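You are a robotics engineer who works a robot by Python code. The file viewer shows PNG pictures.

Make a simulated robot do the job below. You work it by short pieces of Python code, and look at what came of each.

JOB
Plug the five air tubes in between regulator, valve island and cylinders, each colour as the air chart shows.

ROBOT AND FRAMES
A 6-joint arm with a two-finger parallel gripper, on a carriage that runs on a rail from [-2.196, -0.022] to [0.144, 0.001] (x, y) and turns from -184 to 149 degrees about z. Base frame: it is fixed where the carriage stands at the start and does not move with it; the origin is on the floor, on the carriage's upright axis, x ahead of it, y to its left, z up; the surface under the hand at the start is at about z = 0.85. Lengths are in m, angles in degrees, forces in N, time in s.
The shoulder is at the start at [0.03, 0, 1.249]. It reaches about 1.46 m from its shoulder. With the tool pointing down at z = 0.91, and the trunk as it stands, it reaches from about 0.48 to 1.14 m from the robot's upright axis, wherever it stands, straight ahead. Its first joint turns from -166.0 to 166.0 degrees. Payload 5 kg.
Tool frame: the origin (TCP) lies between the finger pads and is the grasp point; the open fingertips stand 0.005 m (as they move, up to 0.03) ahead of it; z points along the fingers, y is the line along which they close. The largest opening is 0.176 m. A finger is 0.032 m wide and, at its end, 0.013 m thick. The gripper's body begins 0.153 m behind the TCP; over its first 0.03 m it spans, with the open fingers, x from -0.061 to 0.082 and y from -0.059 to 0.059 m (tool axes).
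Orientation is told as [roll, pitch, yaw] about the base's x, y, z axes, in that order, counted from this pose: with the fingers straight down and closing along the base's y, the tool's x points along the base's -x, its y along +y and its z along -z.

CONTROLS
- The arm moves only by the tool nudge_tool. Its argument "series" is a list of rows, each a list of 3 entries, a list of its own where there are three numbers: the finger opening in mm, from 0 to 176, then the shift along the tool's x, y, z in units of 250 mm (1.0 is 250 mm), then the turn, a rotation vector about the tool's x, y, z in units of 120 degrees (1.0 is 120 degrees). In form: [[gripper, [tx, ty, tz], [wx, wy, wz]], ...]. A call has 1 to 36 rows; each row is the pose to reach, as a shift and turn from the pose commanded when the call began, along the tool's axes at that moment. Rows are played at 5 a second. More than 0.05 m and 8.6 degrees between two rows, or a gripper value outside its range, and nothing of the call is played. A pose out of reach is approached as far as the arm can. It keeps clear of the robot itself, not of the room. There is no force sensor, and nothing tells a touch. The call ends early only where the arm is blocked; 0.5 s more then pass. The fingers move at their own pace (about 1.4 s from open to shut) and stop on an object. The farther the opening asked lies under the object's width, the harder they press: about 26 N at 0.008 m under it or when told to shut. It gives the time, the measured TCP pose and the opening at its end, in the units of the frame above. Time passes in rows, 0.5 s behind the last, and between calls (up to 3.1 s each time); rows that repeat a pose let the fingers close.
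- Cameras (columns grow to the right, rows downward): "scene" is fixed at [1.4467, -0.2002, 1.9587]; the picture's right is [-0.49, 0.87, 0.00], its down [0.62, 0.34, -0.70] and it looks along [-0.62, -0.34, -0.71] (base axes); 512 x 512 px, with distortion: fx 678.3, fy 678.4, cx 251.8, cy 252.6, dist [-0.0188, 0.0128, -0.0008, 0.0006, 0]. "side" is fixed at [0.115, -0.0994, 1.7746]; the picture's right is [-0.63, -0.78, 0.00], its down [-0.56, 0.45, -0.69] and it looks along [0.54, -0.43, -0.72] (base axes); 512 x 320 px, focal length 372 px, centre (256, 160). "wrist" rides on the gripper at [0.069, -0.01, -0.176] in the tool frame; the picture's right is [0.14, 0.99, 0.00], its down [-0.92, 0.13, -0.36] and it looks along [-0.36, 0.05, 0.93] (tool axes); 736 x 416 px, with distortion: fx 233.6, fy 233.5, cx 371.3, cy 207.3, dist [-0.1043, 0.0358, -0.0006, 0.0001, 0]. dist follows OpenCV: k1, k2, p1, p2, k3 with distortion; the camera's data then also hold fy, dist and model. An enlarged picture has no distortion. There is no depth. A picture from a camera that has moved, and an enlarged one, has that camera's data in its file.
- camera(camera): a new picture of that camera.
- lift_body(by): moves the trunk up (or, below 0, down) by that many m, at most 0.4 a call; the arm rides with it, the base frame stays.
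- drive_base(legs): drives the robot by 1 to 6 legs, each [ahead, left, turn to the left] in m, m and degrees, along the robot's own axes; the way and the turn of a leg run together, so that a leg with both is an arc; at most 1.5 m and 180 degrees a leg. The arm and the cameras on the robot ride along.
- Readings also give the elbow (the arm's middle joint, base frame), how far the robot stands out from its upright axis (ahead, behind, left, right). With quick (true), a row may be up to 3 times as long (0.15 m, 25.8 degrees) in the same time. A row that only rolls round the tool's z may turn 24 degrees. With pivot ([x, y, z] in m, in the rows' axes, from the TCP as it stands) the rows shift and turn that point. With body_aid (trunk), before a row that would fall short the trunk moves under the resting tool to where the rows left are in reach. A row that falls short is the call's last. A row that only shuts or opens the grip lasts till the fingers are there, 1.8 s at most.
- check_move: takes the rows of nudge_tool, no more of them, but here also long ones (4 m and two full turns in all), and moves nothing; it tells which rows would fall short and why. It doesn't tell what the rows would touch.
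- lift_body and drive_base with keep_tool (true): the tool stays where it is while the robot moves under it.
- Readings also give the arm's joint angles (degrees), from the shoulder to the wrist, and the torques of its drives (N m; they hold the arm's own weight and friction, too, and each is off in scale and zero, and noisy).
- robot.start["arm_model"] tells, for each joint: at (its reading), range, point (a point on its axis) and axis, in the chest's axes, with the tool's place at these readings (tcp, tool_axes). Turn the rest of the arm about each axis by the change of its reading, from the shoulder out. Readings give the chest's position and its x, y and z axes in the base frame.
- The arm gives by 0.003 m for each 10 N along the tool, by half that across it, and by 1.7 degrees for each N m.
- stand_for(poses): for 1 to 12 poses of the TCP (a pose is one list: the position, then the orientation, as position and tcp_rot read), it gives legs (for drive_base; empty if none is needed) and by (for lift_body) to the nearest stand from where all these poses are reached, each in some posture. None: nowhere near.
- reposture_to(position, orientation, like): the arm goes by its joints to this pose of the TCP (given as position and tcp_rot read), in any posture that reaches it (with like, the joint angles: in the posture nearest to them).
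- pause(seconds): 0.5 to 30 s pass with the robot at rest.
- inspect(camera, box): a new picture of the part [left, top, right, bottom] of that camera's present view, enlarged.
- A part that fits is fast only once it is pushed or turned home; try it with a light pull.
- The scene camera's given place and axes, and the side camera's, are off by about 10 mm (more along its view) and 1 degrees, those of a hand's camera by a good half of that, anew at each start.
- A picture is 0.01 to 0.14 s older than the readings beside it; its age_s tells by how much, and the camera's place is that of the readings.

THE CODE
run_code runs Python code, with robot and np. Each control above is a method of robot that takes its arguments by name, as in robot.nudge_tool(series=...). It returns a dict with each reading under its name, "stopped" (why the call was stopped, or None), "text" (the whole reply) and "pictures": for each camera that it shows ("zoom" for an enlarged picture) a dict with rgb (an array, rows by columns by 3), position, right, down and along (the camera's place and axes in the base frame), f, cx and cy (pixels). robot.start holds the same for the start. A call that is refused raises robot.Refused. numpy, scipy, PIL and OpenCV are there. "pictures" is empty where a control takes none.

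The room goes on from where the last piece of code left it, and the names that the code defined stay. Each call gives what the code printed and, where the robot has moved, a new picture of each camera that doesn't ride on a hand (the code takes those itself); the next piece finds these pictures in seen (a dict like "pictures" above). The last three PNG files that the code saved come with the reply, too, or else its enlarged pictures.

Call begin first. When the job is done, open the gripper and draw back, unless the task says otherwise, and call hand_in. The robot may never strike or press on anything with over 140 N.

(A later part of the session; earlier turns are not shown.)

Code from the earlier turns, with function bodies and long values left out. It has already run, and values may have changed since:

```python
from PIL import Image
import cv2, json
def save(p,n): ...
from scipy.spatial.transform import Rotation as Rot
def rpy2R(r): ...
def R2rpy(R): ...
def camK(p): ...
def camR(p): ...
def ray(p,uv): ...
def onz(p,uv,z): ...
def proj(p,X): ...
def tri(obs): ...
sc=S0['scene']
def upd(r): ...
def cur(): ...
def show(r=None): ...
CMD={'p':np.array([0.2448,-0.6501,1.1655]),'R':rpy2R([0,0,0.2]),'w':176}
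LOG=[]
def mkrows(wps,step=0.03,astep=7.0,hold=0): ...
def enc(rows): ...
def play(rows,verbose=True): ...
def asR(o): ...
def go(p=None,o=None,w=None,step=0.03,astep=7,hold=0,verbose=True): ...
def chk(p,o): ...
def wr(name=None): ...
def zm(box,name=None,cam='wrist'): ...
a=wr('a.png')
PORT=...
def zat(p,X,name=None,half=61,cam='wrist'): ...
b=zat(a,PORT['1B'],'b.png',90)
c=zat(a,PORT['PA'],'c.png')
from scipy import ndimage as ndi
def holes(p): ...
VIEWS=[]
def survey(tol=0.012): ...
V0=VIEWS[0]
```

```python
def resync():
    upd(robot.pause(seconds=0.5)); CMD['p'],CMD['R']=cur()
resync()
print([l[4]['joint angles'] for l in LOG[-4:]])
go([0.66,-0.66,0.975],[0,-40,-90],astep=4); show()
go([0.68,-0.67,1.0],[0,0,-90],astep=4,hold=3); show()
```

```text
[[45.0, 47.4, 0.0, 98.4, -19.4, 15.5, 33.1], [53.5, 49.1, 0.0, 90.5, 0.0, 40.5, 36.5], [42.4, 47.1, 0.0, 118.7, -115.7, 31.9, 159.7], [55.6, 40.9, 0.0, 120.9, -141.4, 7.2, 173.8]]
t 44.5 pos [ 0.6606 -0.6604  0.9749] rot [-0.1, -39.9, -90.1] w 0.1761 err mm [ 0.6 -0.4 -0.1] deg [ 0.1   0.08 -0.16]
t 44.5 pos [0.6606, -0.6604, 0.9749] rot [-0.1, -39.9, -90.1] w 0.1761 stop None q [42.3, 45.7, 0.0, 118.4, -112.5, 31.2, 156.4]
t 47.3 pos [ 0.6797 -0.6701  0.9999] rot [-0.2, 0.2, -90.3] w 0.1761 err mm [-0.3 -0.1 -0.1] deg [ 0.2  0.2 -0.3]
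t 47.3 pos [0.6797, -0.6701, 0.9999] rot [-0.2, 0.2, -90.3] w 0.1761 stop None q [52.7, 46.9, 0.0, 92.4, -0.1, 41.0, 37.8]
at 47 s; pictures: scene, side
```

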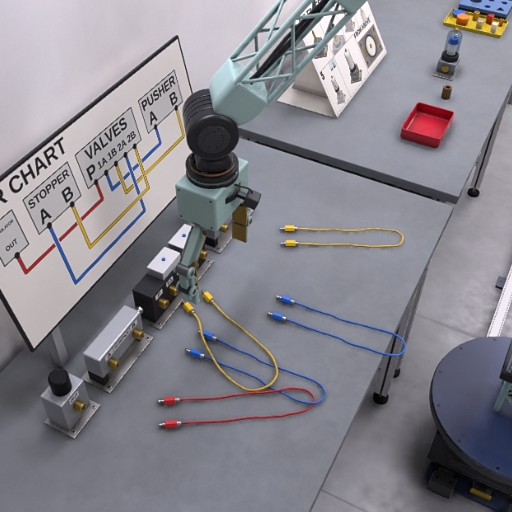

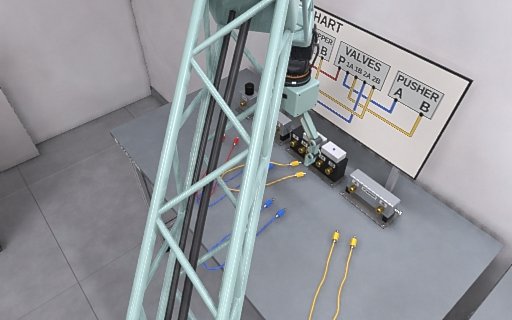

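```python
for p,o in [([0.62,-0.66,0.96],[-15,0,-90]),([0.54,-0.67,0.96],[0,0,-125]),([0.52,-0.67,0.96],[0,0,-55]),([0.45,-0.66,0.96],[0,0,-90]),([0.43,-0.72,0.99],[0,0,-90]),([0.36,-0.64,0.96],[0,0,-70]),([0.40,-0.62,0.94],[0,8,-90])]:
    go(p,o,hold=4); survey()
from scipy.optimize import least_squares
names=list(PORT)
def corr(p,h,dv=np.zeros(6)):
    # camera with hand-eye correction h (tool frame) and per-view correction dv (base frame)
    tp,tR=p['tcp']; Rc=camR(p); pc=np.array(p['position'],float)
    dR=tR@Rot.from_rotvec(h[3:]).as_matrix()@tR.T
    pc=pc+tR@h[:3]; Rc=dR@Rc
    E=Rot.from_rotvec(dv[3:]).as_matrix(); pc=tp+E@(pc-tp)+dv[:3]; Rc=E@Rc
    q={k:v for k,v in p.items()}; q['position']=pc; q['right'],q['down'],q['along']=Rc.T; return q
def fastproj(q,X):
    d=np.array(X)-q['position']; z=d@q['along']; return np.array([q['f']*(d@q['right'])/z+q['cx'],q['f']*(d@q['down'])/z+q['cy']])
def BA():
    nv=len(VIEWS)
    def res(x,det=False):
        h=x[:6]; P=x[6:36].reshape(10,3); dv=x[36:].reshape(nv,6); r=[]
        for i,V in enumerate(VIEWS):
            for k,(z,uv) in V['obs'].items():
                r+=list((fastproj(corr(z,h,dv[i]),P[names.index(k)])-uv)/1.0)
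        if det: return np.array(r)
        r+=list((dv[:,:3]/0.0005).ravel())+list((dv[:,3:]/np.radians(0.12)).ravel())+list(h[:3]/0.006)+list(h[3:]/np.radians(0.7))
        return np.array(r)
    x0=np.concatenate([np.zeros(6),np.array([PORT[k] for k in names]).ravel(),np.zeros(6*nv)])
    s=least_squares(res,x0,loss='soft_l1',x_scale=0.001,max_nfev=25)
    return s,res(s.x,True)
s,rr=BA(); HE=s.x[:6]
C=np.linalg.inv(s.jac.T@s.jac); sg=np.sqrt(np.diag(C))
print('HE',HE[:3]*1e3,np.degrees(HE[3:]),'sig',sg[:3]*1e3,np.degrees(sg[3:6]))
print('rms',np.sqrt(np.mean(rr**2)),np.abs(rr).max())
for i,k in enumerate(names): print(k,s.x[6+3*i:9+3*i],sg[6+3*i:9+3*i]*1e3,sum(k in V['obs'] for V in VIEWS))
dv=s.x[36:].reshape(-1,6); print(np.round(np.c_[dv[:,:3]*1e3,np.degrees(dv[:,3:])],2))
a=wr('a.png')
```

```text
t 48.8 pos [ 0.6216 -0.6594  0.9602] rot [-15.1, 0.4, -90.1] w 0.1761 err mm [1.6 0.6 0.2] deg [ 0.4  0.1 -0.1]
7 ['P', '1A', '1B', '2A', '2B', 'PA']
t 50.9 pos [ 0.5421 -0.67    0.9606] rot [0.1, 0.0, -125.2] w 0.1761 err mm [2.1 0.  0.6] deg [-0.06 -0.08 -0.2 ]
8 ['P', '1A', '2A', '2B', 'PA', 'PB']
t 53.8 pos [ 0.5208 -0.6713  0.9612] rot [0.1, 0.1, -55.1] w 0.1761 err mm [ 0.8 -1.3  1.2] deg [ 0.14 -0.02 -0.1 ]
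9 ['2A', '2B', 'PA', 'PB']
t 55.7 pos [ 0.4498 -0.6611  0.9602] rot [0.1, 0.3, -90.1] w 0.1761 err mm [-0.2 -1.1  0.2] deg [ 0.3 -0.1 -0.1]
10 ['2A', '2B', 'PA', 'PB']
t 57.2 pos [ 0.431  -0.7226  0.9901] rot [0.1, 0.3, -90.1] w 0.1761 err mm [ 1.  -2.6  0.1] deg [ 0.3 -0.1 -0.1]
11 []
t 58.9 pos [ 0.3625 -0.6382  0.9605] rot [0.1, -0.1, -70.2] w 0.1761 err mm [2.5 1.8 0.5] deg [-0.06 -0.13 -0.2 ]
12 ['1B', '2A', '2B', 'PA', 'PB']
t 60.6 pos [ 0.4022 -0.6188  0.9401] rot [-0.1, 8.2, -90.0] w 0.1761 err mm [2.2 1.2 0.1] deg [0.2  0.1  0.01]
13 ['2A', '2B', 'PA', 'PB']
HE [-1.675  -1.3893  3.2678] [-0.4322  0.3256 -0.2136] sig [0.788  0.7299 0.8811] [0.0922 0.1408 0.0834]
rms 0.21214985286248805 0.8443672806050131
OUT [ 1.0181 -0.7533  0.9017] [0.8102 0.9582 1.25  ] 5
SA [ 0.9133 -0.7543  0.9015] [0.6439 0.822  1.0791] 5
SB [ 0.8332 -0.755   0.9016] [0.6366 0.763  1.0364] 3
P [ 0.7431 -0.7561  0.9014] [0.6358 0.5994 0.9243] 8
1A [ 0.7031 -0.7564  0.9015] [0.6397 0.5866 0.9235] 7
1B [ 0.6631 -0.7568  0.9015] [0.646  0.5913 0.9326] 7
2A [ 0.623  -0.7572  0.9014] [0.6495 0.5697 0.9349] 10
2B [ 0.5829 -0.7576  0.9014] [0.6505 0.5627 0.9489] 10
PA [ 0.4879 -0.7585  0.9015] [0.6466 0.5813 1.0231] 6
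PB [ 0.3879 -0.7597  0.9013] [0.643  0.6436 1.1543] 6
[[ 0.54  0.21  0.6  -0.01  0.   -0.07]
 [-0.08  0.41 -0.18  0.04  0.01  0.  ]
 [-0.19 -0.52 -0.13 -0.01 -0.03  0.04]
 [ 0.04  0.3  -0.42  0.05  0.08  0.02]
 [-0.48 -0.45 -1.01  0.01  0.03 -0.04]
 [ 0.04 -1.19  0.12 -0.05 -0.01  0.  ]
 [-0.52  0.06  0.24 -0.02 -0.05  0.  ]
 [ 0.49  0.67  0.21  0.   -0.09  0.02]
 [-0.06 -0.49  0.25 -0.04 -0.02 -0.02]
 [ 0.69  0.06  0.36 -0.02 -0.02  0.09]
 [-0.4  -0.88  0.42 -0.07  0.   -0.08]
 [ 0.    0.   -0.    0.   -0.    0.  ]
 [-0.1   0.55 -0.63  0.08  0.08  0.02]
 [ 0.26  0.36 -0.37  0.06 -0.    0.03]]
at 61 s; pictures: scene, side, a.png
```

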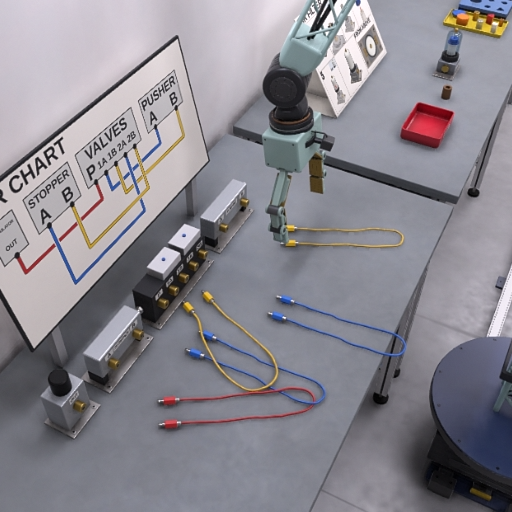

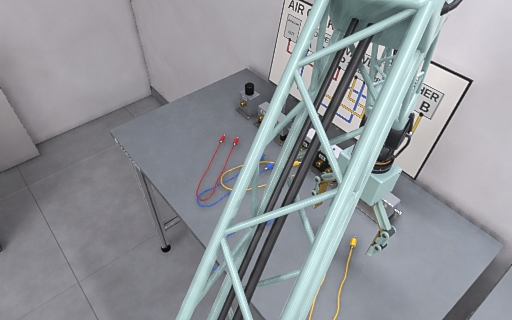

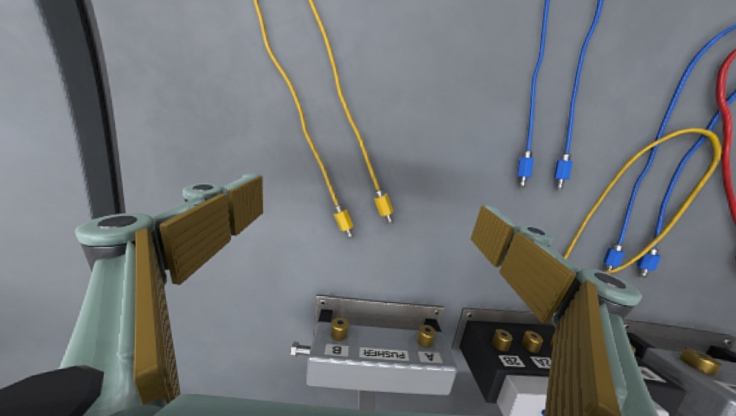

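```python
for i,k in enumerate(names): PORT[k]=s.x[6+3*i:9+3*i].copy()
YAW=-89.42
def cc(p): return corr(p,HE)
a=cc(wr())
Y1=onz(a,(343,220),.857);Y2=onz(a,(384,205),.857); print(Y1,Y2)
z1=cc(zat(a,(Y1+Y2)/2,'a.png'))
go([0.40,-0.72,0.96],[0,8,-90],hold=3); a=cc(wr()); z2=cc(zat(a,(Y1+Y2)/2,'b.png'))
go([0.42,-0.56,0.93],[0,0,-90],hold=3); a=cc(wr()); z3=cc(zat(a,(Y1+Y2)/2,'c.png'))
```

```text
[ 0.375 -0.654  0.857] [ 0.4201 -0.6298  0.857 ]
t 62.1 pos [ 0.3988 -0.7222  0.9602] rot [-0.1, 8.2, -90.0] w 0.1761 err mm [-1.2 -2.2  0.2] deg [0.2  0.1  0.01]
t 64.1 pos [ 0.4192 -0.5615  0.9292] rot [0.1, 0.1, -90.2] w 0.1761 err mm [-0.8 -1.5 -0.8] deg [ 0.1 -0.1 -0.2]
at 64 s; pictures: scene, side, a.png, b.png, c.png
```

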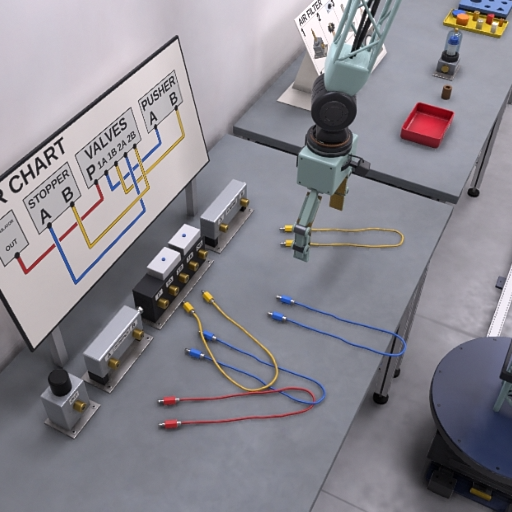

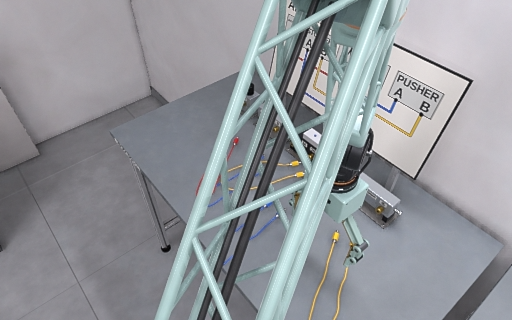

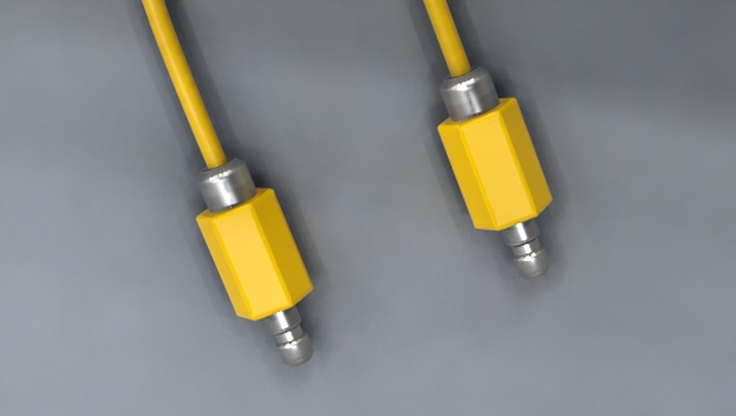

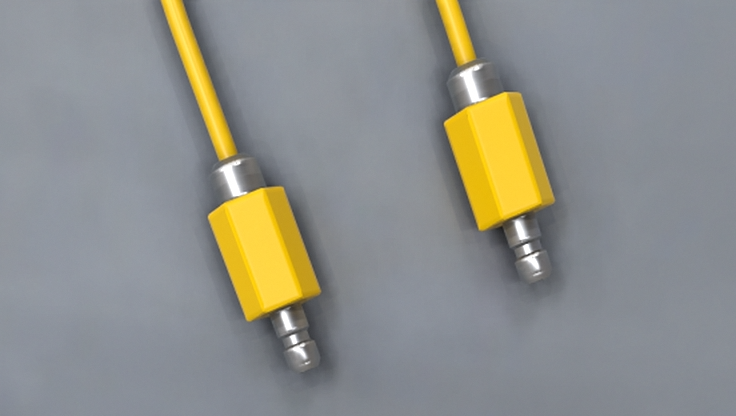

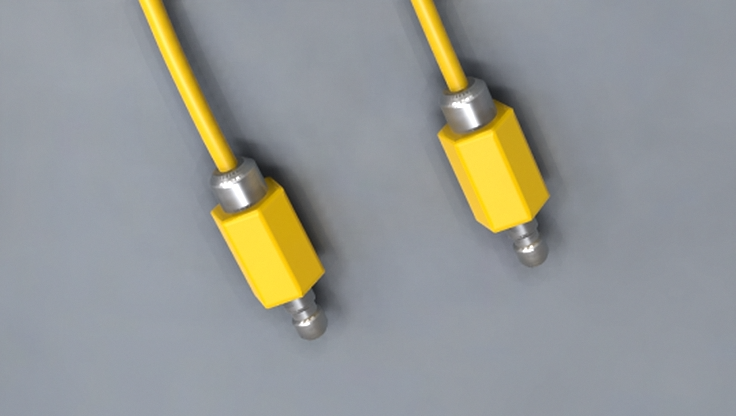

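```python
pts={'ball':[(295,349),(302,356),(311,324)],'entry':[(217,168),(229,160),(229,170)],'rl':[(214,218),(224,204),(221,221)],'rr':[(249,205),(264,189),(258,208)],'fl':[(254,319),(262,313),(266,308)],'fr':[(292,304),(303,297),(303,296)],'ball2':[(532,262),(533,266),(532,252)]}
T={}
for k,v in pts.items():
    T[k],e=tri(list(zip([z1,z2,z3],v))); print(k,T[k],e)
ax=T['ball']-T['entry']; ax/=np.linalg.norm(ax); print(ax)
for k in T: print(k,round((T[k]-T['ball'])@ax*1e3,1), round(np.cross(ax,T[k]-T['ball'])[2]*1e3,1))
zz=T['ball'][2]
for n,uv in [('tip',(305,372)),('sideL',(246,321)),('sideR',(320,293)),('sideLr',(208,216)),('sideRr',(283,187)),('ballL',(284,358)),('ballR',(319,350)),('nutL',(212,180)),('nutR',(262,170)),('tubeL',(189,85)),('tubeR',(209,78))]:
    X=onz(z2,uv,zz); print(n,round((X-T['ball'])@ax*1e3,1), round(np.cross(ax,X-T['ball'])[2]*1e3,1))
go([0.62,-0.60,1.10],[0,0,-90],hold=3); ov=cc(wr('a.png'))
o1=cc(zm([200,0,560,203],'b.png'))
```

```text
ball [ 0.3873 -0.6717  0.8598] [0.0011, 0.0007, 0.0004]
entry [ 0.3683 -0.6369  0.8604] [0.0012, 0.0008, 0.0004]
rl [ 0.3687 -0.6456  0.8654] [0.0006, 0.0007, 0.0001]
rr [ 0.3756 -0.6419  0.8653] [0.0013, 0.0011, 0.0003]
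fl [ 0.3786 -0.6647  0.8655] [0.0008, 0.0006, 0.0002]
fr [ 0.3859 -0.6606  0.8659] [0.0012, 0.0009, 0.0002]
ball2 [ 0.431  -0.6478  0.8601] [0.0009, 0.0005, 0.0003]
[ 0.4806 -0.8768 -0.0156]
ball 0.0 0.0
entry -39.7 0.0
rl -31.9 -3.8
rr -31.8 4.0
fl -10.4 -4.3
fr -10.5 4.0
ball2 0.1 49.8
tip 3.4 0.1
sideL -10.1 -7.4
sideR -9.9 8.5
sideLr -31.4 -7.0
sideRr -31.2 8.8
ballL -0.7 -2.9
ballR 0.4 4.3
nutL -37.3 -3.8
nutR -35.6 6.1
tubeL -55.0 -1.4
tubeR -54.8 2.7
t 66.5 pos [ 0.6221 -0.6032  1.0978] rot [0.0, 0.1, -90.2] w 0.1761 err mm [ 2.1 -3.2 -2.2] deg [ 0.1 -0.  -0.2]
at 67 s; pictures: scene, side, a.png, b.png
```

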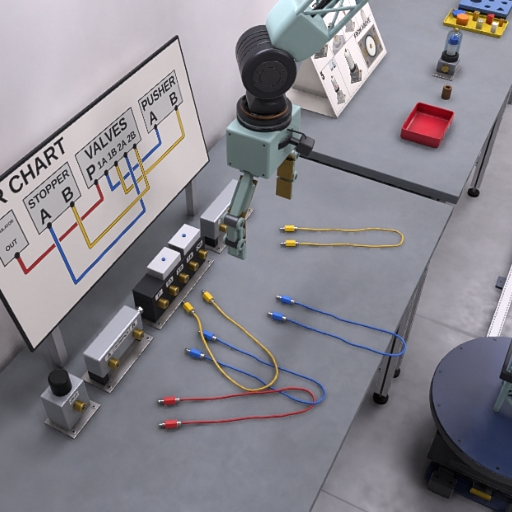

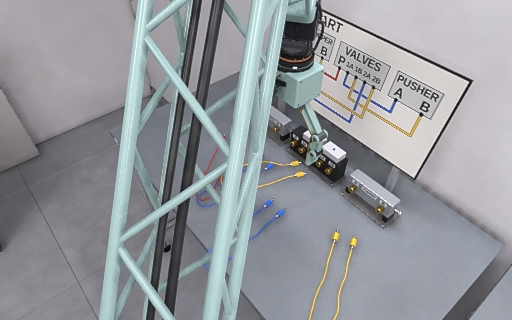

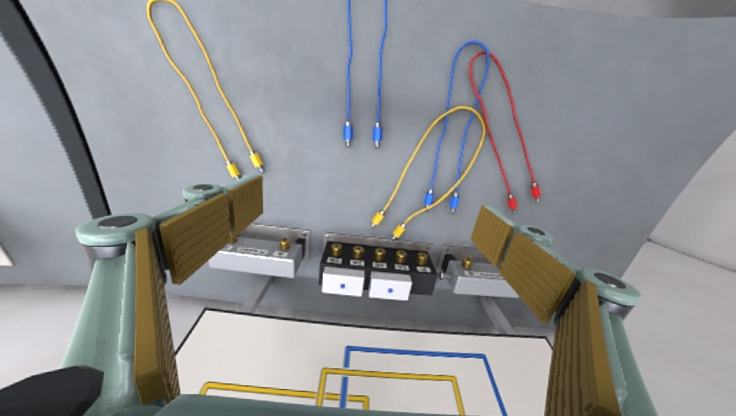

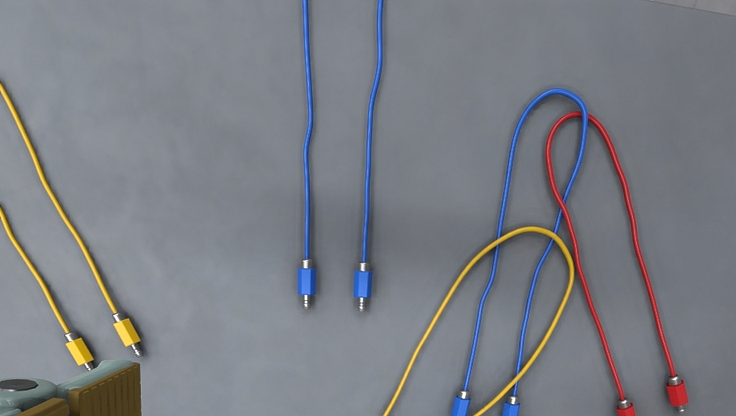

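```python
def plen(p,pts,z=.854):
    X=np.array([onz(p,q,z) for q in pts]); return np.linalg.norm(np.diff(X,axis=0),axis=1).sum()
print('y1',plen(sc,[(297,228),(330,229),(360,230),(385,229),(397,230),(403,235),(403,241),(397,245),(385,246),(360,245),(330,244),(297,243)]))
print('b1',plen(sc,[(295,302),(320,312),(345,321),(375,328),(395,332),(404,340),(404,349),(397,355),(385,354),(360,346),(330,336),(286,319)]))
print('y2',plen(sc,[(213,303),(230,320),(250,337),(268,354),(276,369),(274,383),(262,389),(245,388),(232,381),(215,360),(203,340),(198,322),(194,314)]))
print('b2',plen(sc,[(216,340),(235,349),(257,359),(280,367),(305,376),(320,385),(325,395),(319,403),(305,402),(285,394),(260,382),(230,367),(203,357)]))
print('r',plen(sc,[(179,400),(215,398),(250,392),(285,388),(305,390),(314,398),(311,408),(298,413),(260,417),(220,420),(181,423)]))
# scene cam calibration
obs=[]
for k,uv in {'OUT':(83,407),'SA':(117,365),'SB':(141,335),'P':(165,305),'1A':(175,292),'1B':(186,280),'2A':(196,268),'2B':(205,256),'PA':(226,229),'PB':(247,204)}.items():
    z=zm([uv[0]-42,uv[1]-42,uv[0]+42,uv[1]+42],cam='scene'); e=proj(z,onz(sc,uv,.9))[0]
    hs=[h for h in holes(z) if np.hypot(h[0]-e[0],h[1]-e[1])<20]
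    print(k,np.round(hs,1)); 
    if hs: obs.append((k,z,np.array(hs[0][:2])))
z=zm([180,280,340,440],'a.png','scene')
```

```text
y1 0.531591238287369
b1 0.5277425617045997
y2 0.5266891033432132
b2 0.526677368610544
r 0.5326166864536677
OUT [[258.6 262.3  34.7  16.2]]
SA [[260.4 257.8  32.5  15.3]]
SB [[259.8 259.3  31.4  14.7]]
P [[264.9 254.6  29.   13. ]]
1A []
1B []
2A []
2B []
PA []
PB []
at 67 s; pictures: a.png
```

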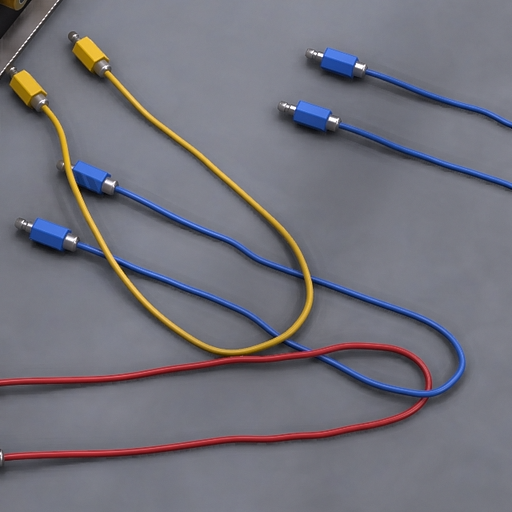

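```python
go([0.50,-0.66,0.93],[0,0,-90],w=15,hold=4)
go([0.50,-0.66,0.89],step=0.01,hold=2)
for zc in np.arange(0.886,0.871,-0.0015):
    r=go([0.50,-0.66,zc],hold=1,verbose=False); print(round(zc,4),r['position'],r['tcp_rot'],r['width'],r['joint torques'])
    if r['position'][2]-zc>0.0022: break
b=zm([215,235,300,320],'b.png','scene')
c=zm([310,170,432,240],'c.png')
go([0.50,-0.66,0.90],step=0.01)
```

```text
t 69.0 pos [ 0.4984 -0.6599  0.9297] rot [-0.2, 0.2, -90.0] w 0.0146 err mm [-1.6  0.1 -0.3] deg [0.2 0.2 0. ]
t 70.7 pos [ 0.4989 -0.6613  0.8908] rot [-0.3, 0.2, -90.0] w 0.0146 err mm [-1.1 -1.3  0.8] deg [0.2 0.3 0. ]
0.886 [0.4993, -0.6615, 0.8852] [-0.3, 0.2, -90.0] 0.0146 [0.55, -63.52, -4.02, -14.57, 0.25, -0.08, -0.41]
0.8845 [0.5, -0.6611, 0.8829] [-0.3, 0.2, -90.0] 0.0146 [-0.71, -64.78, -3.61, -14.52, 0.18, 0.08, -0.43]
0.883 [0.5004, -0.6619, 0.8831] [-0.3, 0.2, -90.0] 0.0146 [-1.58, -64.99, -3.02, -14.08, 0.19, 0.15, -0.32]
0.8815 [0.5006, -0.6616, 0.881] [-0.3, 0.2, -90.0] 0.0146 [-0.02, -64.41, -3.87, -13.88, 0.06, 0.13, -0.32]
0.88 [0.5006, -0.6618, 0.879] [-0.3, 0.2, -90.0] 0.0146 [0.08, -63.98, -3.48, -14.39, 0.17, -0.05, -0.39]
0.8785 [0.4989, -0.6608, 0.8781] [-0.2, 0.1, -90.0] 0.0146 [-0.54, -64.9, -3.39, -14.08, 0.16, 0.08, -0.32]
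0.877 [0.5011, -0.6619, 0.8781] [-0.3, 0.2, -90.0] 0.0146 [-0.21, -63.47, -3.32, -13.39, 0.21, 0.06, -0.33]
0.8755 [0.5012, -0.6619, 0.8777] [-0.2, 0.1, -90.0] 0.0146 [0.34, -61.23, -3.86, -12.83, 0.15, -0.39, -0.43]
0.874 [0.5012, -0.6618, 0.8776] [-0.3, -0.1, -90.2] 0.0146 [-2.12, -55.76, -4.24, -11.4, 0.57, 0.41, -0.29]
t 76.3 pos [ 0.5011 -0.6618  0.9007] rot [-0.2, 0.2, -90.0] w 0.0146 err mm [ 1.1 -1.8  0.7] deg [0.2 0.2 0. ]
at 76 s; pictures: scene, side, b.png, c.png
```

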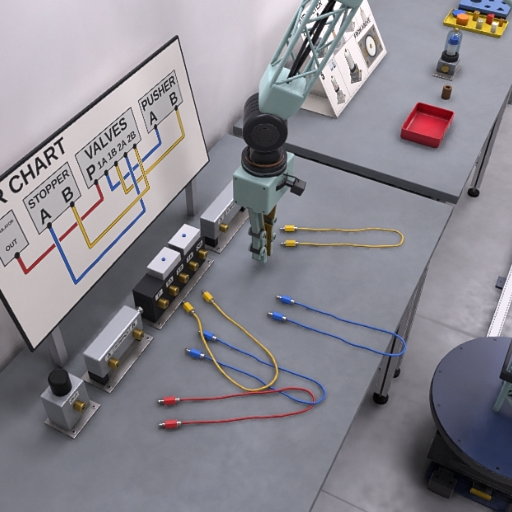

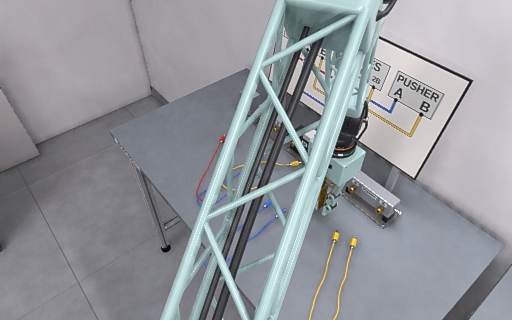

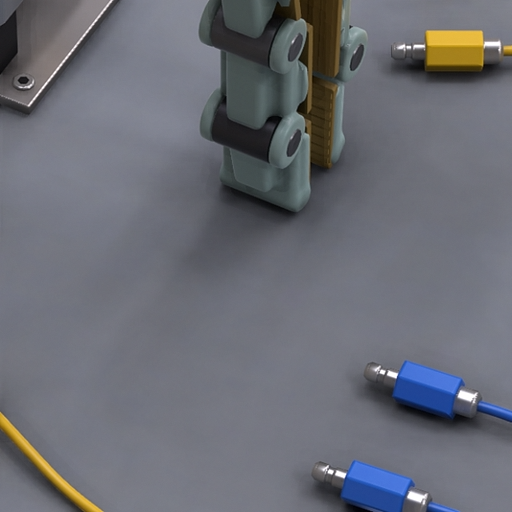

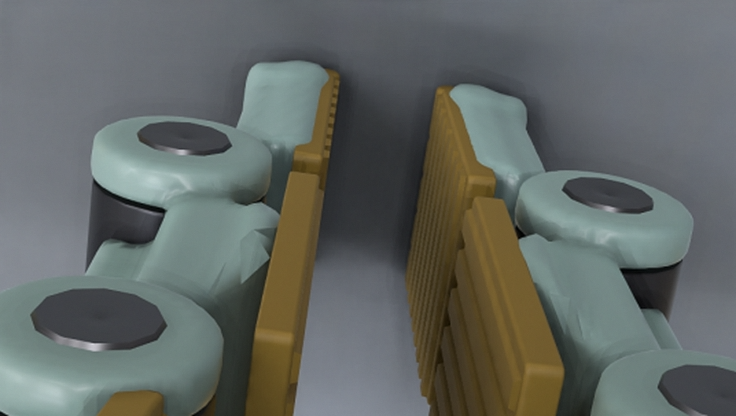

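```python
def totool(p):
    q=corr(p,HE); tp,tR=p['tcp']; q=dict(q)
    q['position']=tR.T@(q['position']-tp)
    for k in('right','down','along'): q[k]=tR.T@q[k]
    return q
ct=totool(c); print(ct['position'])
for uv in [(339,72),(438,88),(407,277)]: print(onz(ct,uv,0.0263))
def cmask(p,col):
    im=cv2.GaussianBlur(p['rgb'].astype(np.float32),(0,0),0.7); R,G,B=im[...,0],im[...,1],im[...,2]
    if col=='y': return ((G-B)>55)&(R>140)&(G>0.62*R)
    if col=='b': return (B-R)>55
    if col=='r': return ((R-G)>55)&(G<0.55*R)
def plugframe(yaw,pitch=0,roll=0):
    # yaw: heading of tip direction in base (deg); pitch: tip up
    return Rot.from_euler('ZYX',[yaw,-pitch,roll],degrees=True).as_matrix()
RH=0.00795; LH=0.022
HEX=np.array([[x,RH*np.cos(t),RH*np.sin(t)] for x in(0,-LH) for t in np.radians(np.arange(6)*60)])
def fproj(q,X):
    d=np.atleast_2d(X)-q['position']; z=d@q['along']; return np.c_[q['f']*(d@q['right'])/z+q['cx'],q['f']*(d@q['down'])/z+q['cy']]
def draw(q,O,F,im=None,col=(0,255,0)):
    im=np.ascontiguousarray(q['rgb'].copy() if im is None else im)
    P=fproj(q,O+HEX@F.T)
    L=lambda a,b,c=col:cv2.line(im,tuple(np.round(a*16).astype(int)),tuple(np.round(b*16).astype(int)),c,1,cv2.LINE_AA,4)
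    for i in range(6):
        L(P[i],P[(i+1)%6]);L(P[6+i],P[6+(i+1)%6]);L(P[i],P[6+i])
    A=fproj(q,O+np.array([[0.0137,0,0],[-0.030,0,0],[0.0102,0,0]])@F.T); L(A[0],A[1],(255,0,255))
    sc_=q['f']/((O-q['position'])@q['along'])
    cv2.circle(im,tuple(np.round(A[2]*16).astype(int)),int(0.0035*sc_*16),(255,0,255),1,cv2.LINE_AA,4)
    return im
def bodycontour(q,col,X):
    m=cmask(q,col); sc_=q['f']/((X-q['position'])@q['along'])
    k=int(0.0065*sc_)|1; op=cv2.morphologyEx(m.astype(np.uint8),cv2.MORPH_OPEN,cv2.getStructuringElement(cv2.MORPH_ELLIPSE,(k,k)))
    lab,n=ndi.label(op); e=fproj(q,X)[0]
    cs=np.array(ndi.center_of_mass(op,lab,range(1,n+1)))[:,::-1]; i=np.argmin(np.linalg.norm(cs-e,axis=1))+1
    mm=(cv2.dilate((lab==i).astype(np.uint8),np.ones((k//3,k//3),np.uint8))>0)&m
    l2,n2=ndi.label(mm); mm=l2==np.argmax(np.bincount(l2[l2>0]))
    cn=max(cv2.findContours(mm.astype(np.uint8),cv2.RETR_EXTERNAL,cv2.CHAIN_APPROX_NONE)[0],key=len)
    return cn[:,0].astype(float),cs[i-1]
def sdist(P,pts):
    H=P[cv2.convexHull(P.astype(np.float32),returnPoints=False)[:,0]]
    E=np.roll(H,-1,0)-H; N=np.c_[E[:,1],-E[:,0]]; N/=np.linalg.norm(N,axis=1)[:,None]+1e-12
    if np.mean(np.sum((H-H.mean(0))*N,1))<0: N=-N
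    return np.max(pts@N.T-np.sum(H*N,1),axis=1)
ZP=0.8587
def fitplug(q,col,X,yaw,name=None,free=False):
    cn,ce=bodycontour(q,col,np.array(X,float)); C0=onz(q,ce,ZP)
    def un(x):
        F=plugframe(x[2],0,x[4] if free else 0); return np.array([x[0]*1e-3,x[1]*1e-3,x[3]*1e-3 if free else ZP]),F
    def res(x):
        O,F=un(x); return sdist(fproj(q,O+HEX@F.T),cn)+0.5
    best=None
    for y0 in (yaw-15,yaw,yaw+15):
        O0=C0+plugframe(y0)[:,0]*LH/2
        s=least_squares(res,[O0[0]*1e3,O0[1]*1e3,y0]+([ZP*1e3,0.5] if free else []),loss='cauchy',f_scale=1.5)
        if best is None or s.cost<best.cost: best=s
    O,F=un(best.x); 
    if name: Image.fromarray(draw(q,O,F)).save(name)
    print('plug',O,'yaw',round(best.x[2],1),'medres',round(np.median(np.abs(best.fun)),2),best.x[3:])
    return O,best.x[2]
for q,n in zip([z1,z2,z3],'abc'):
    fitplug(q,'y',Y1,-60,n+'.png'); fitplug(q,'y',Y1,-60,free=True)
```

```text
[ 0.0682 -0.0111 -0.1741]
[ 0.0159 -0.0058  0.0263]
[0.0155 0.0093 0.0263]
[-0.0156  0.0094  0.0263]
plug [ 0.3813 -0.6633  0.8587] yaw -61.3 medres 0.61 []
plug [ 0.3812 -0.6644  0.8553] yaw -61.4 medres 0.46 [855.3181  -8.0288]
plug [ 0.3831 -0.6626  0.8587] yaw -61.5 medres 0.47 []
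plug [ 0.383  -0.6622  0.8559] yaw -61.5 medres 0.68 [855.9333   0.5295]
plug [ 0.3841 -0.6659  0.8587] yaw -61.4 medres 0.68 []
plug [ 0.3805 -0.6771  0.8389] yaw -61.3 medres 0.45 [838.8506  43.3501]
at 76 s; pictures: a.png, b.png, c.png
```

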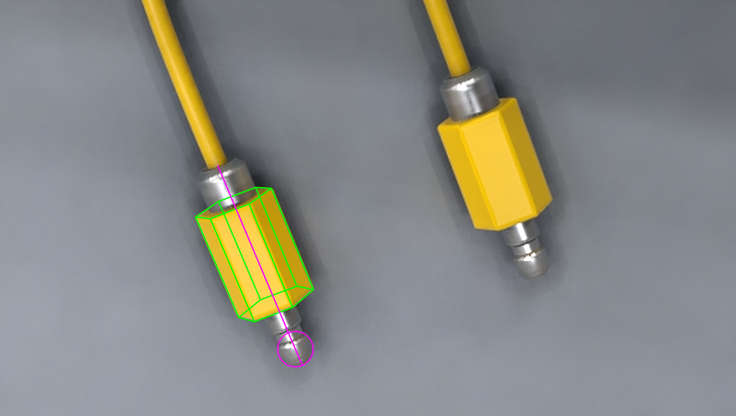

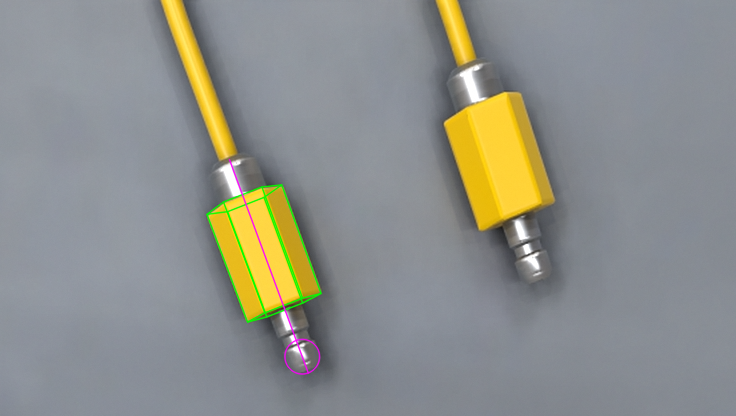

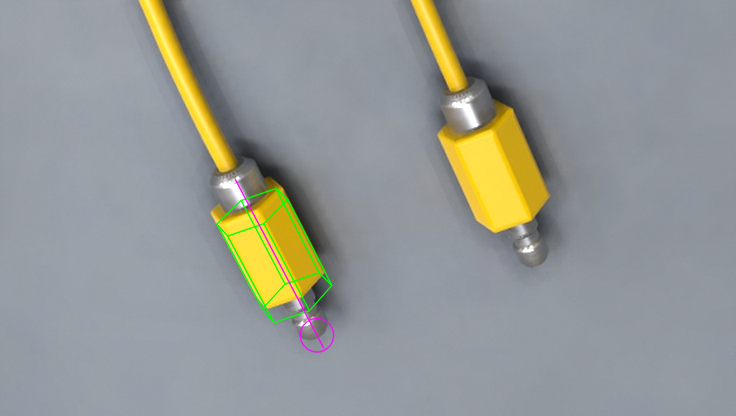

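```python
def hullpts(cn):
    H=cv2.convexHull(cn.astype(np.float32))[:,0]; out=[]
    for a_,b_ in zip(H,np.roll(H,-1,0)):
        n=max(1,int(np.linalg.norm(b_-a_)/2)); out+=[a_+(b_-a_)*i/n for i in range(n)]
    return np.array(out,float)
def fitplug(q,col,X,yaw,name=None,zp=None):
    zp=zp or ZP
    cn,ce=bodycontour(q,col,np.array(X,float)); C0=onz(q,ce,zp); cn=hullpts(cn)
    def un(x): return np.array([x[0]*1e-3,x[1]*1e-3,zp]),plugframe(x[2])
    def res(x):
        O,F=un(x); return sdist(fproj(q,O+HEX@F.T),cn)+0.5
    best=None
    for y0 in (yaw-15,yaw,yaw+15):
        O0=C0+plugframe(y0)[:,0]*LH/2
        s=least_squares(res,[O0[0]*1e3,O0[1]*1e3,y0],loss='soft_l1',f_scale=2)
        if best is None or s.cost<best.cost: best=s
    O,F=un(best.x)
    if name: Image.fromarray(draw(q,O,F)).save(name)
    print('plug',O,'yaw',round(best.x[2],1),'rms',round(np.sqrt(np.mean(best.fun**2)),2))
    return O,best.x[2]
for q in [z1,z2,z3]: O,yw=fitplug(q,'y',Y1,-60)
GY=0.0018; GX=-0.0195
def grasp_pose(O,yw,z):
    R=rpy2R([0,0,yw]); p=O-R@np.array([GX,GY,0]); p[2]=z; return p,R
def bias():
    p,R=cur(); return CMD['p']-p, CMD['R']@R.T
def gom(p,o=None,w=None,step=0.02,hold=2,verbose=True,rot=False):
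    # aim so that the measured pose reaches p
    b,bR=bias(); R=CMD['R'] if o is None else (bR@asR(o) if rot else asR(o))
    return go(np.array(p)+b,R,w,step=step,hold=hold,verbose=verbose)
def lookplug(col,X,yw,name=None,zp=None):
    a=cc(wr()); q=cc(zat(a,X)); return fitplug(q,col,X,yw,name,zp)
def ctr(O,yw): return O-plugframe(yw)[:,0]*LH/2
go([0.48,-0.66,0.93],w=30)
p,R=grasp_pose(O,yw,0.91); go(p+[0,0,0.02],R); go(p,R,hold=2)
O,yw=lookplug('y',ctr(O,yw),yw,'a.png')
print(grasp_pose(O,yw,0.91)[0]-cur()[0])
```

```text
plug [ 0.3814 -0.6635  0.8587] yaw -61.4 rms 1.61
plug [ 0.3831 -0.6625  0.8587] yaw -61.6 rms 0.87
plug [ 0.3835 -0.6649  0.8587] yaw -61.4 rms 4.61
t 77.1 pos [ 0.4802 -0.6605  0.9317] rot [0.0, 0.0, -90.1] w 0.0298 err mm [ 0.2 -0.5  1.7] deg [-0.   0.  -0.1]
t 78.5 pos [ 0.3726 -0.6471  0.9295] rot [0.5, -0.3, -61.4] w 0.0298 err mm [ 0.   1.6 -0.5] deg [-0.02 -0.58 -0.04]
t 79.2 pos [ 0.3704 -0.6468  0.909 ] rot [0.0, 0.2, -61.5] w 0.0298 err mm [-2.2  1.9 -1. ] deg [ 0.18  0.1  -0.15]
plug [ 0.3811 -0.6631  0.8587] yaw -61.6 rms 2.97
[-0.0001  0.      0.001 ]
at 79 s; pictures: scene, side, a.png
```

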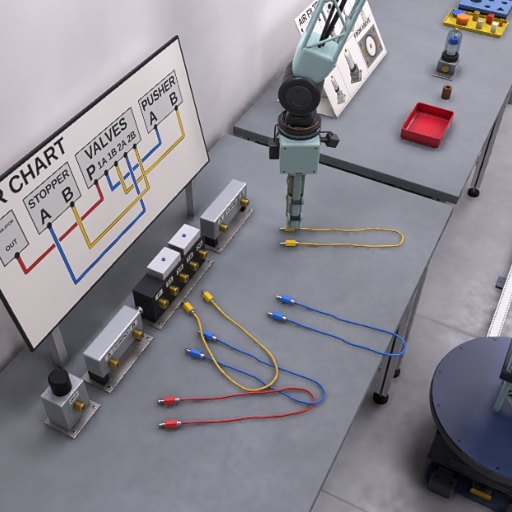

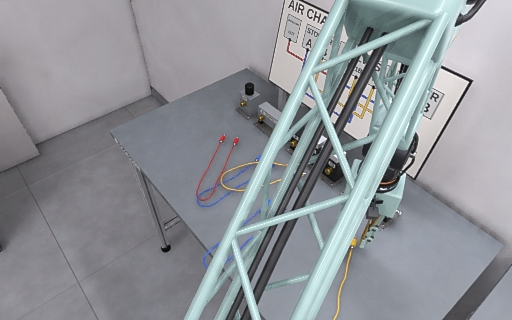

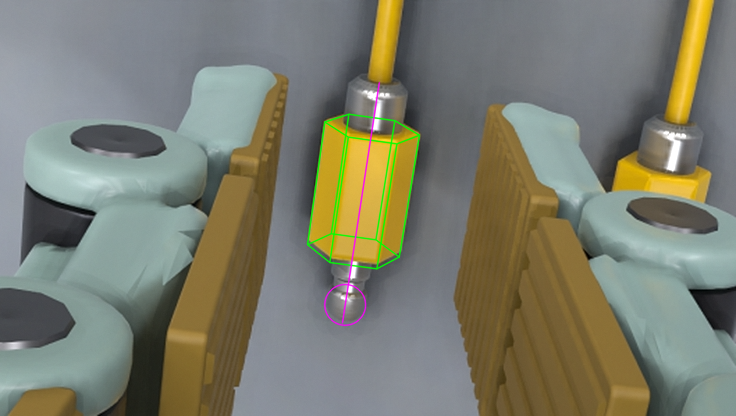

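```python
p,R=grasp_pose(O,yw,0.886); gom(p,R,w=26,step=0.01)
p,R=grasp_pose(O,yw,0.8797); gom(p,R,step=0.01)
HB=[314,182,436,251]
g0=zm(HB,'a.png')
go(w=0,hold=4); show()
g1=zm(HB,'b.png')
go(CMD['p']+[0,0,0.043],step=0.01,hold=2)
g2=zm(HB,'c.png')
```

```text
t 80.3 pos [ 0.3716 -0.6496  0.8873] rot [-0.1, 0.4, -61.8] w 0.0263 err mm [-0.9 -1.   0.3] deg [ 0.3   0.28 -0.18]
t 81.1 pos [ 0.3706 -0.6462  0.8792] rot [0.1, 0.4, -62.0] w 0.0263 err mm [-0.5 -0.4 -0.2] deg [ 0.4   0.1  -0.38]
t 82.7 pos [ 0.3706 -0.6461  0.8792] rot [0.1, 0.4, -62.0] w 0.0159 err mm [-0.5 -0.3 -0.2] deg [ 0.4   0.1  -0.38]
t 82.7 pos [0.3706, -0.6461, 0.8792] rot [0.1, 0.4, -62.0] w 0.0159 stop None q [72.6, 47.6, 0.0, 116.8, -0.2, 15.9, -10.3]
t 84.2 pos [ 0.3721 -0.6472  0.922 ] rot [0.1, 0.4, -62.0] w 0.0159 err mm [ 1.  -1.4 -0.4] deg [ 0.4   0.1  -0.38]
at 84 s; pictures: scene, side, a.png, b.png, c.png
```

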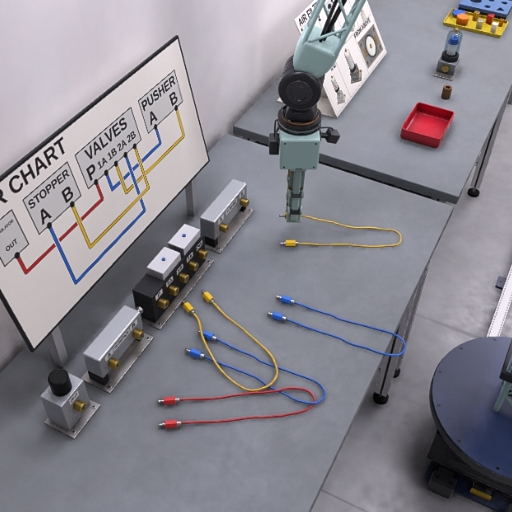

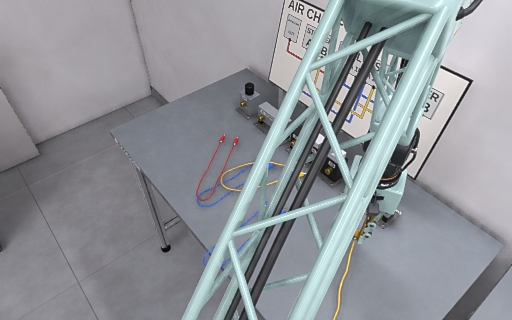

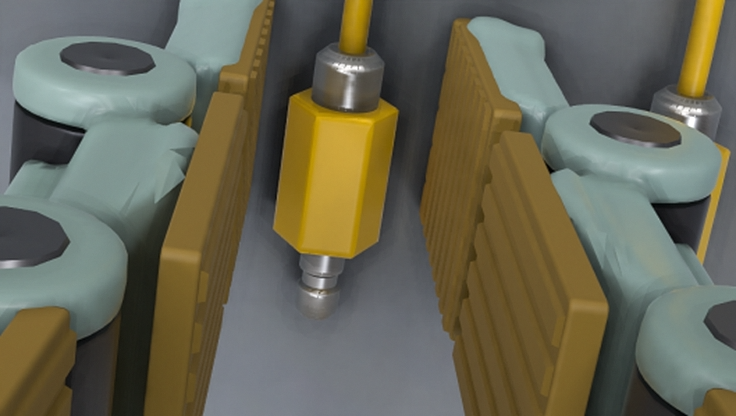

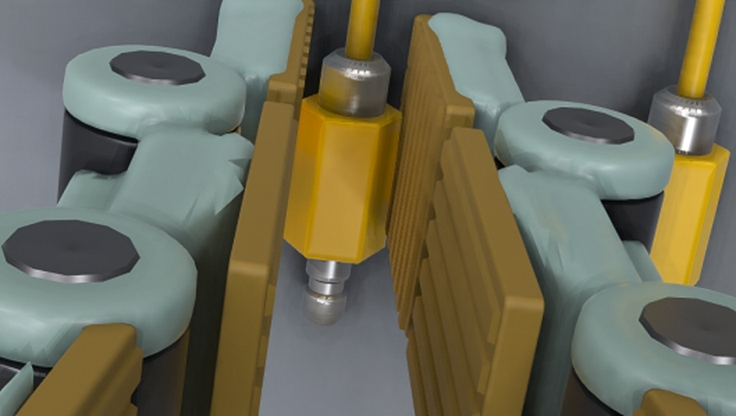

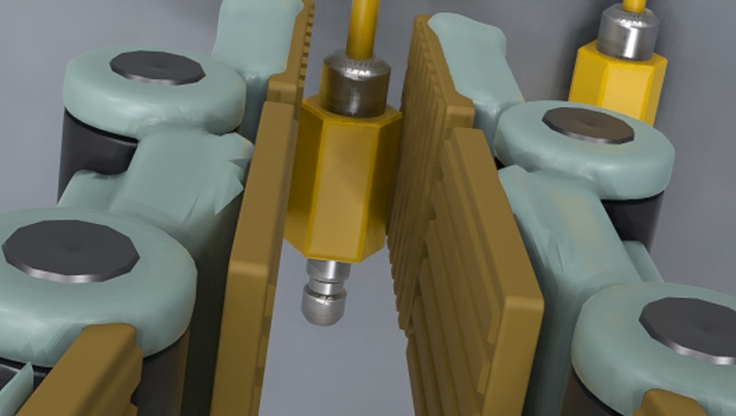

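```python
AX=plugframe(YAW)[:,0]; LAT=plugframe(YAW)[:,1]; UP=np.array([0,0,1.])
gt=totool(g2); zt=0.0205
ballT=onz(gt,(324,306),zt); entT=onz(gt,(359,58),zt); print(ballT,entT,np.linalg.norm(ballT-entT))
def ipose(port,gap,ballT,o=None):
    R=rpy2R([0,0,YAW]) if o is None else asR(o)
    return PORT[port]-AX*(gap+0.0035)-R@ballT,R
p,R=ipose('PB',0.04,ballT); gom(p,R,step=0.015)
p,R=ipose('PB',0.010,ballT); gom(p,R,step=0.01)
def look2(port,na='a.png',nb='b.png'):
    q=zm([314,200,436,269],na)
    u,v=proj(sc,PORT[port])[0]+SOFF
    z=zm([u-42,v-42,u+42,v+42],nb,'scene')
    return q,z
SOFF=np.array([247,204])-proj(sc,PORT['PB'])[0]; print(SOFF)
q,z=look2('PB'); print(fproj(cc(q),PORT['PB']),holes(q))
```

```text
[-0.0308  0.0031  0.0205] [0.0098 0.0026 0.0205] 0.04060955106267191
t 85.7 pos [ 0.3841 -0.6831  0.9221] rot [0.2, 0.2, -89.3] w 0.0159 err mm [ 1.1  0.9 -0.1] deg [ 0.2  -0.2   0.12]
t 87.1 pos [ 0.3821 -0.7166  0.9215] rot [0.2, 0.1, -89.7] w 0.0159 err mm [-1.1 -0.3 -0.4] deg [ 0.1  -0.2  -0.28]
[-15.2588  -3.5285]
[[318.2967 260.9503]] [(327.9514465332031, 268.75177001953125, 60.188655853271484, 30.882190704345703)]
at 87 s; pictures: scene, side, a.png, b.png
```

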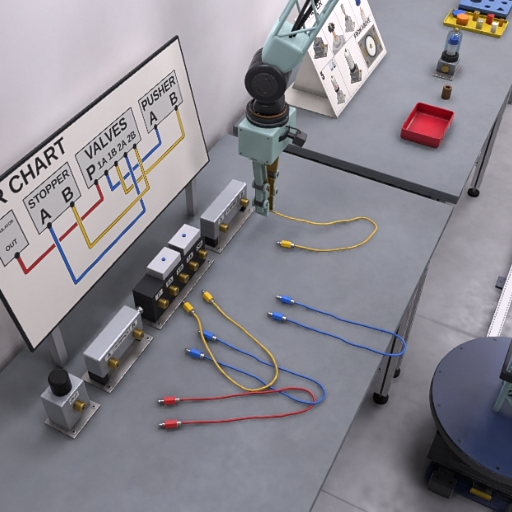

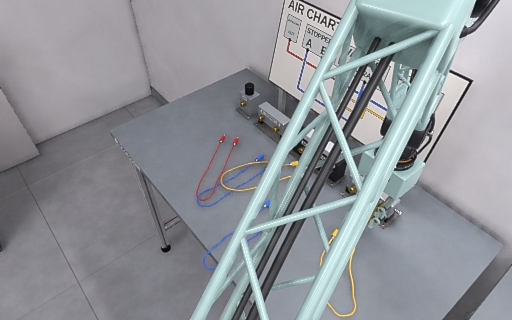

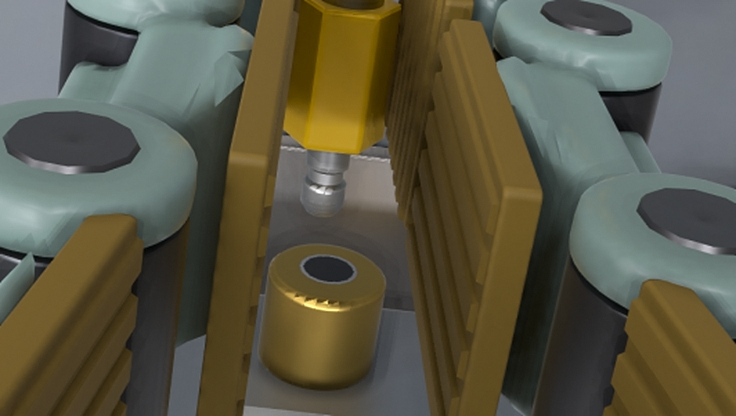

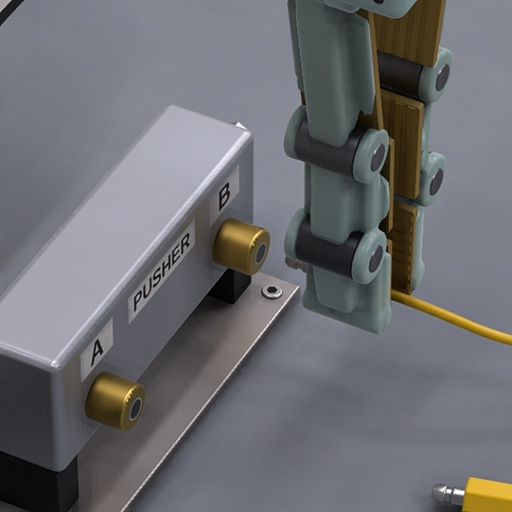

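```python
def crop(p,c,half=50,k=8,name='c.png',marks=()):
    x0,y0=int(c[0])-half,int(c[1])-half
    im=np.array(Image.fromarray(p['rgb']).crop((x0,y0,x0+2*half,y0+2*half)).resize((2*half*k,2*half*k),Image.BICUBIC))
    for m in marks:
        cc_=(int(round((m[0]-x0+.5)*k)),int(round((m[1]-y0+.5)*k)))
        cv2.drawMarker(im,cc_,(0,255,0),cv2.MARKER_CROSS,9,1)
        if len(m)>2: cv2.circle(im,cc_,int(m[2]*k),(0,255,0),1,cv2.LINE_AA)
    Image.fromarray(im).save(name); return x0,y0
# hole in the tool frame, with the plug's height
def relwrist(q,huv,ballT):
    qt=totool(q); H=onz(qt,huv,ballT[2]); d=q['tcp'][1]@(H-ballT)
    return np.array([d@AX,d@LAT,d@UP])
d=relwrist(q,holes(q)[0][:2],ballT); print('hole-ball (ax,lat,up) mm',d*1e3)
e0=fproj(z,PORT['PB'])[0]; huv=np.array([261,251.]); 
for dz in(-1e-3,0,1e-3):
    # the ball would be here in the scene picture if it stood dz above the hole
    qt=totool(q); H=onz(qt,holes(q)[0][:2],ballT[2]+dz); dd=q['tcp'][1]@(ballT-H)
    print(dz,fproj(z,PORT['PB']+dd)[0]-e0+huv)
dd=q['tcp'][1]@(ballT-onz(qt,holes(q)[0][:2],ballT[2])); m=fproj(z,PORT['PB']+dd)[0]-e0+huv
crop(z,(275,255),40,8,'c.png',[(261,251),(m[0],m[1],0.0035*z['f']/1.6)])
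```

```text
hole-ball (ax,lat,up) mm [13.7556  4.0078 -0.0097]
-0.001 [295.9764 257.7908]
0 [297.4428 256.1971]
0.001 [298.9107 254.6017]
at 87 s; pictures: c.png
```

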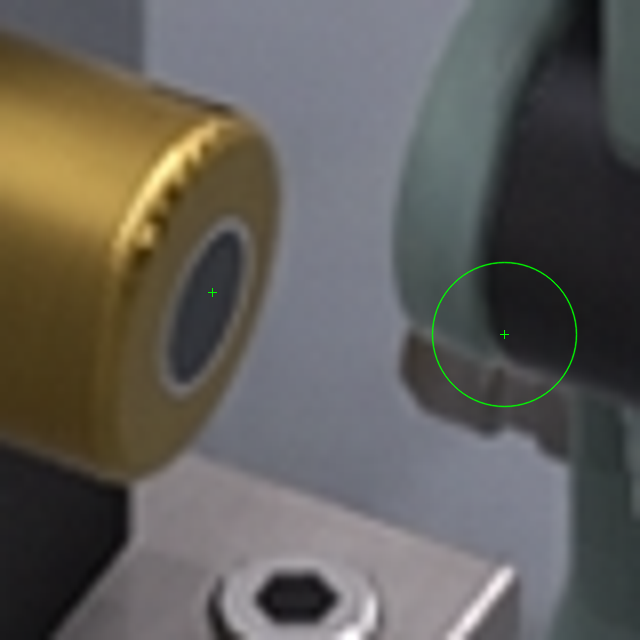

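```python
USED=set()
def locate(port,verbose=True):
    a=cc(wr()); ob=[]
    for k,X in PORT.items():
        if k in USED: continue
        u,v=proj(a,X)[0]; d=X-a['position']
        if not(30<u<706 and 25<v<390) or d@a['along']/np.linalg.norm(d)<0.5: continue
        z=zat(a,X); zc=cc(z); e=fproj(zc,X)[0]; s_=z['f']/(d@z['along'])
        hs=[h for h in holes(z) if np.hypot(h[0]-e[0],h[1]-e[1])<0.005*s_ and 0.008<h[2]/s_<0.014]
        if hs: ob.append((k,z,np.array(hs[0][:2]),hs[0][2]/s_))
    def res(x):
        dv=np.r_[x[:3]*1e-3,np.radians(x[3:])]
        r=[fastproj(corr(z,HE,dv),PORT[k])-uv for k,z,uv,_ in ob]
        return np.r_[np.ravel(r)/0.5,x[:3]/0.7,x[3:]/0.13]
    s=least_squares(res,np.zeros(6),loss='soft_l1'); x=s.x
    tp,tR=a['tcp']; P=tp+x[:3]*1e-3; R=Rot.from_rotvec(np.radians(x[3:])).as_matrix()@tR
    if verbose: print('  seen',[(o[0],round(o[3]*1e3,1)) for o in ob],'dv',np.round(x,2),'res',np.round(np.abs(s.fun[:-6]).max()*.5,1) if ob else None)
    return P,R,[o[0] for o in ob]
def offs(port,ballT,verbose=True):
    P,R,seen_=locate(port,verbose); d=PORT[port]-(P+R@ballT); o=np.array([d@AX-0.0035,d@LAT,d[2]])
    if verbose: print('  gap,lat,up mm',np.round(o*1e3,2),'target seen',port in seen_)
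    return o
o=offs('PB',ballT)
for i in range(3):
    go(CMD['p']+AX*(o[0]-0.007)+LAT*o[1]+UP*o[2],hold=2); o=offs('PB',ballT)
    if abs(o[1])<0.0004 and abs(o[2])<0.0004: break
q,z=look2('PB'); crop(z,(275,255),40,8,'c.png')
```

```text
seen [('2B', np.float64(12.5)), ('PA', np.float64(10.6)), ('PB', np.float64(9.6))] dv [-1.73  0.89 -0.59  0.02  0.04  0.05] res 0.5
  gap,lat,up mm [9.77 3.97 0.92] target seen True
t 88.0 pos [ 0.3864 -0.7195  0.9225] rot [0.2, 0.1, -89.7] w 0.0159 err mm [-0.8 -0.4 -0.3] deg [ 0.1  -0.2  -0.28]
  seen [('PA', np.float64(10.6)), ('PB', np.float64(9.7))] dv [-0.08  0.11 -0.2   0.01  0.01  0.  ] res 0.0
  gap,lat,up mm [ 6.03 -1.92 -0.48] target seen True
t 88.7 pos [ 0.3849 -0.7192  0.9227] rot [0.2, 0.1, -89.7] w 0.0159 err mm [-0.3 -1.1  0.4] deg [ 0.1  -0.2  -0.28]
  seen [('2B', np.float64(12.4)), ('PA', np.float64(10.6)), ('PB', np.float64(9.6))] dv [0.4  0.67 0.19 0.   0.   0.07] res 0.3
  gap,lat,up mm [ 6.89 -0.95 -1.07] target seen True
t 89.4 pos [ 0.3838 -0.7183  0.9218] rot [0.2, 0.1, -89.7] w 0.0159 err mm [-0.5 -0.3  0.6] deg [ 0.1  -0.2  -0.28]
  seen [('2B', np.float64(12.5)), ('PA', np.float64(10.6)), ('PB', np.float64(9.6))] dv [-1.02  0.34 -0.08  0.01 -0.03  0.  ] res 0.1
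  gap,lat,up mm [7.49 1.59 0.1 ] target seen True
at 89 s; pictures: scene, side, a.png, b.png, c.png
```

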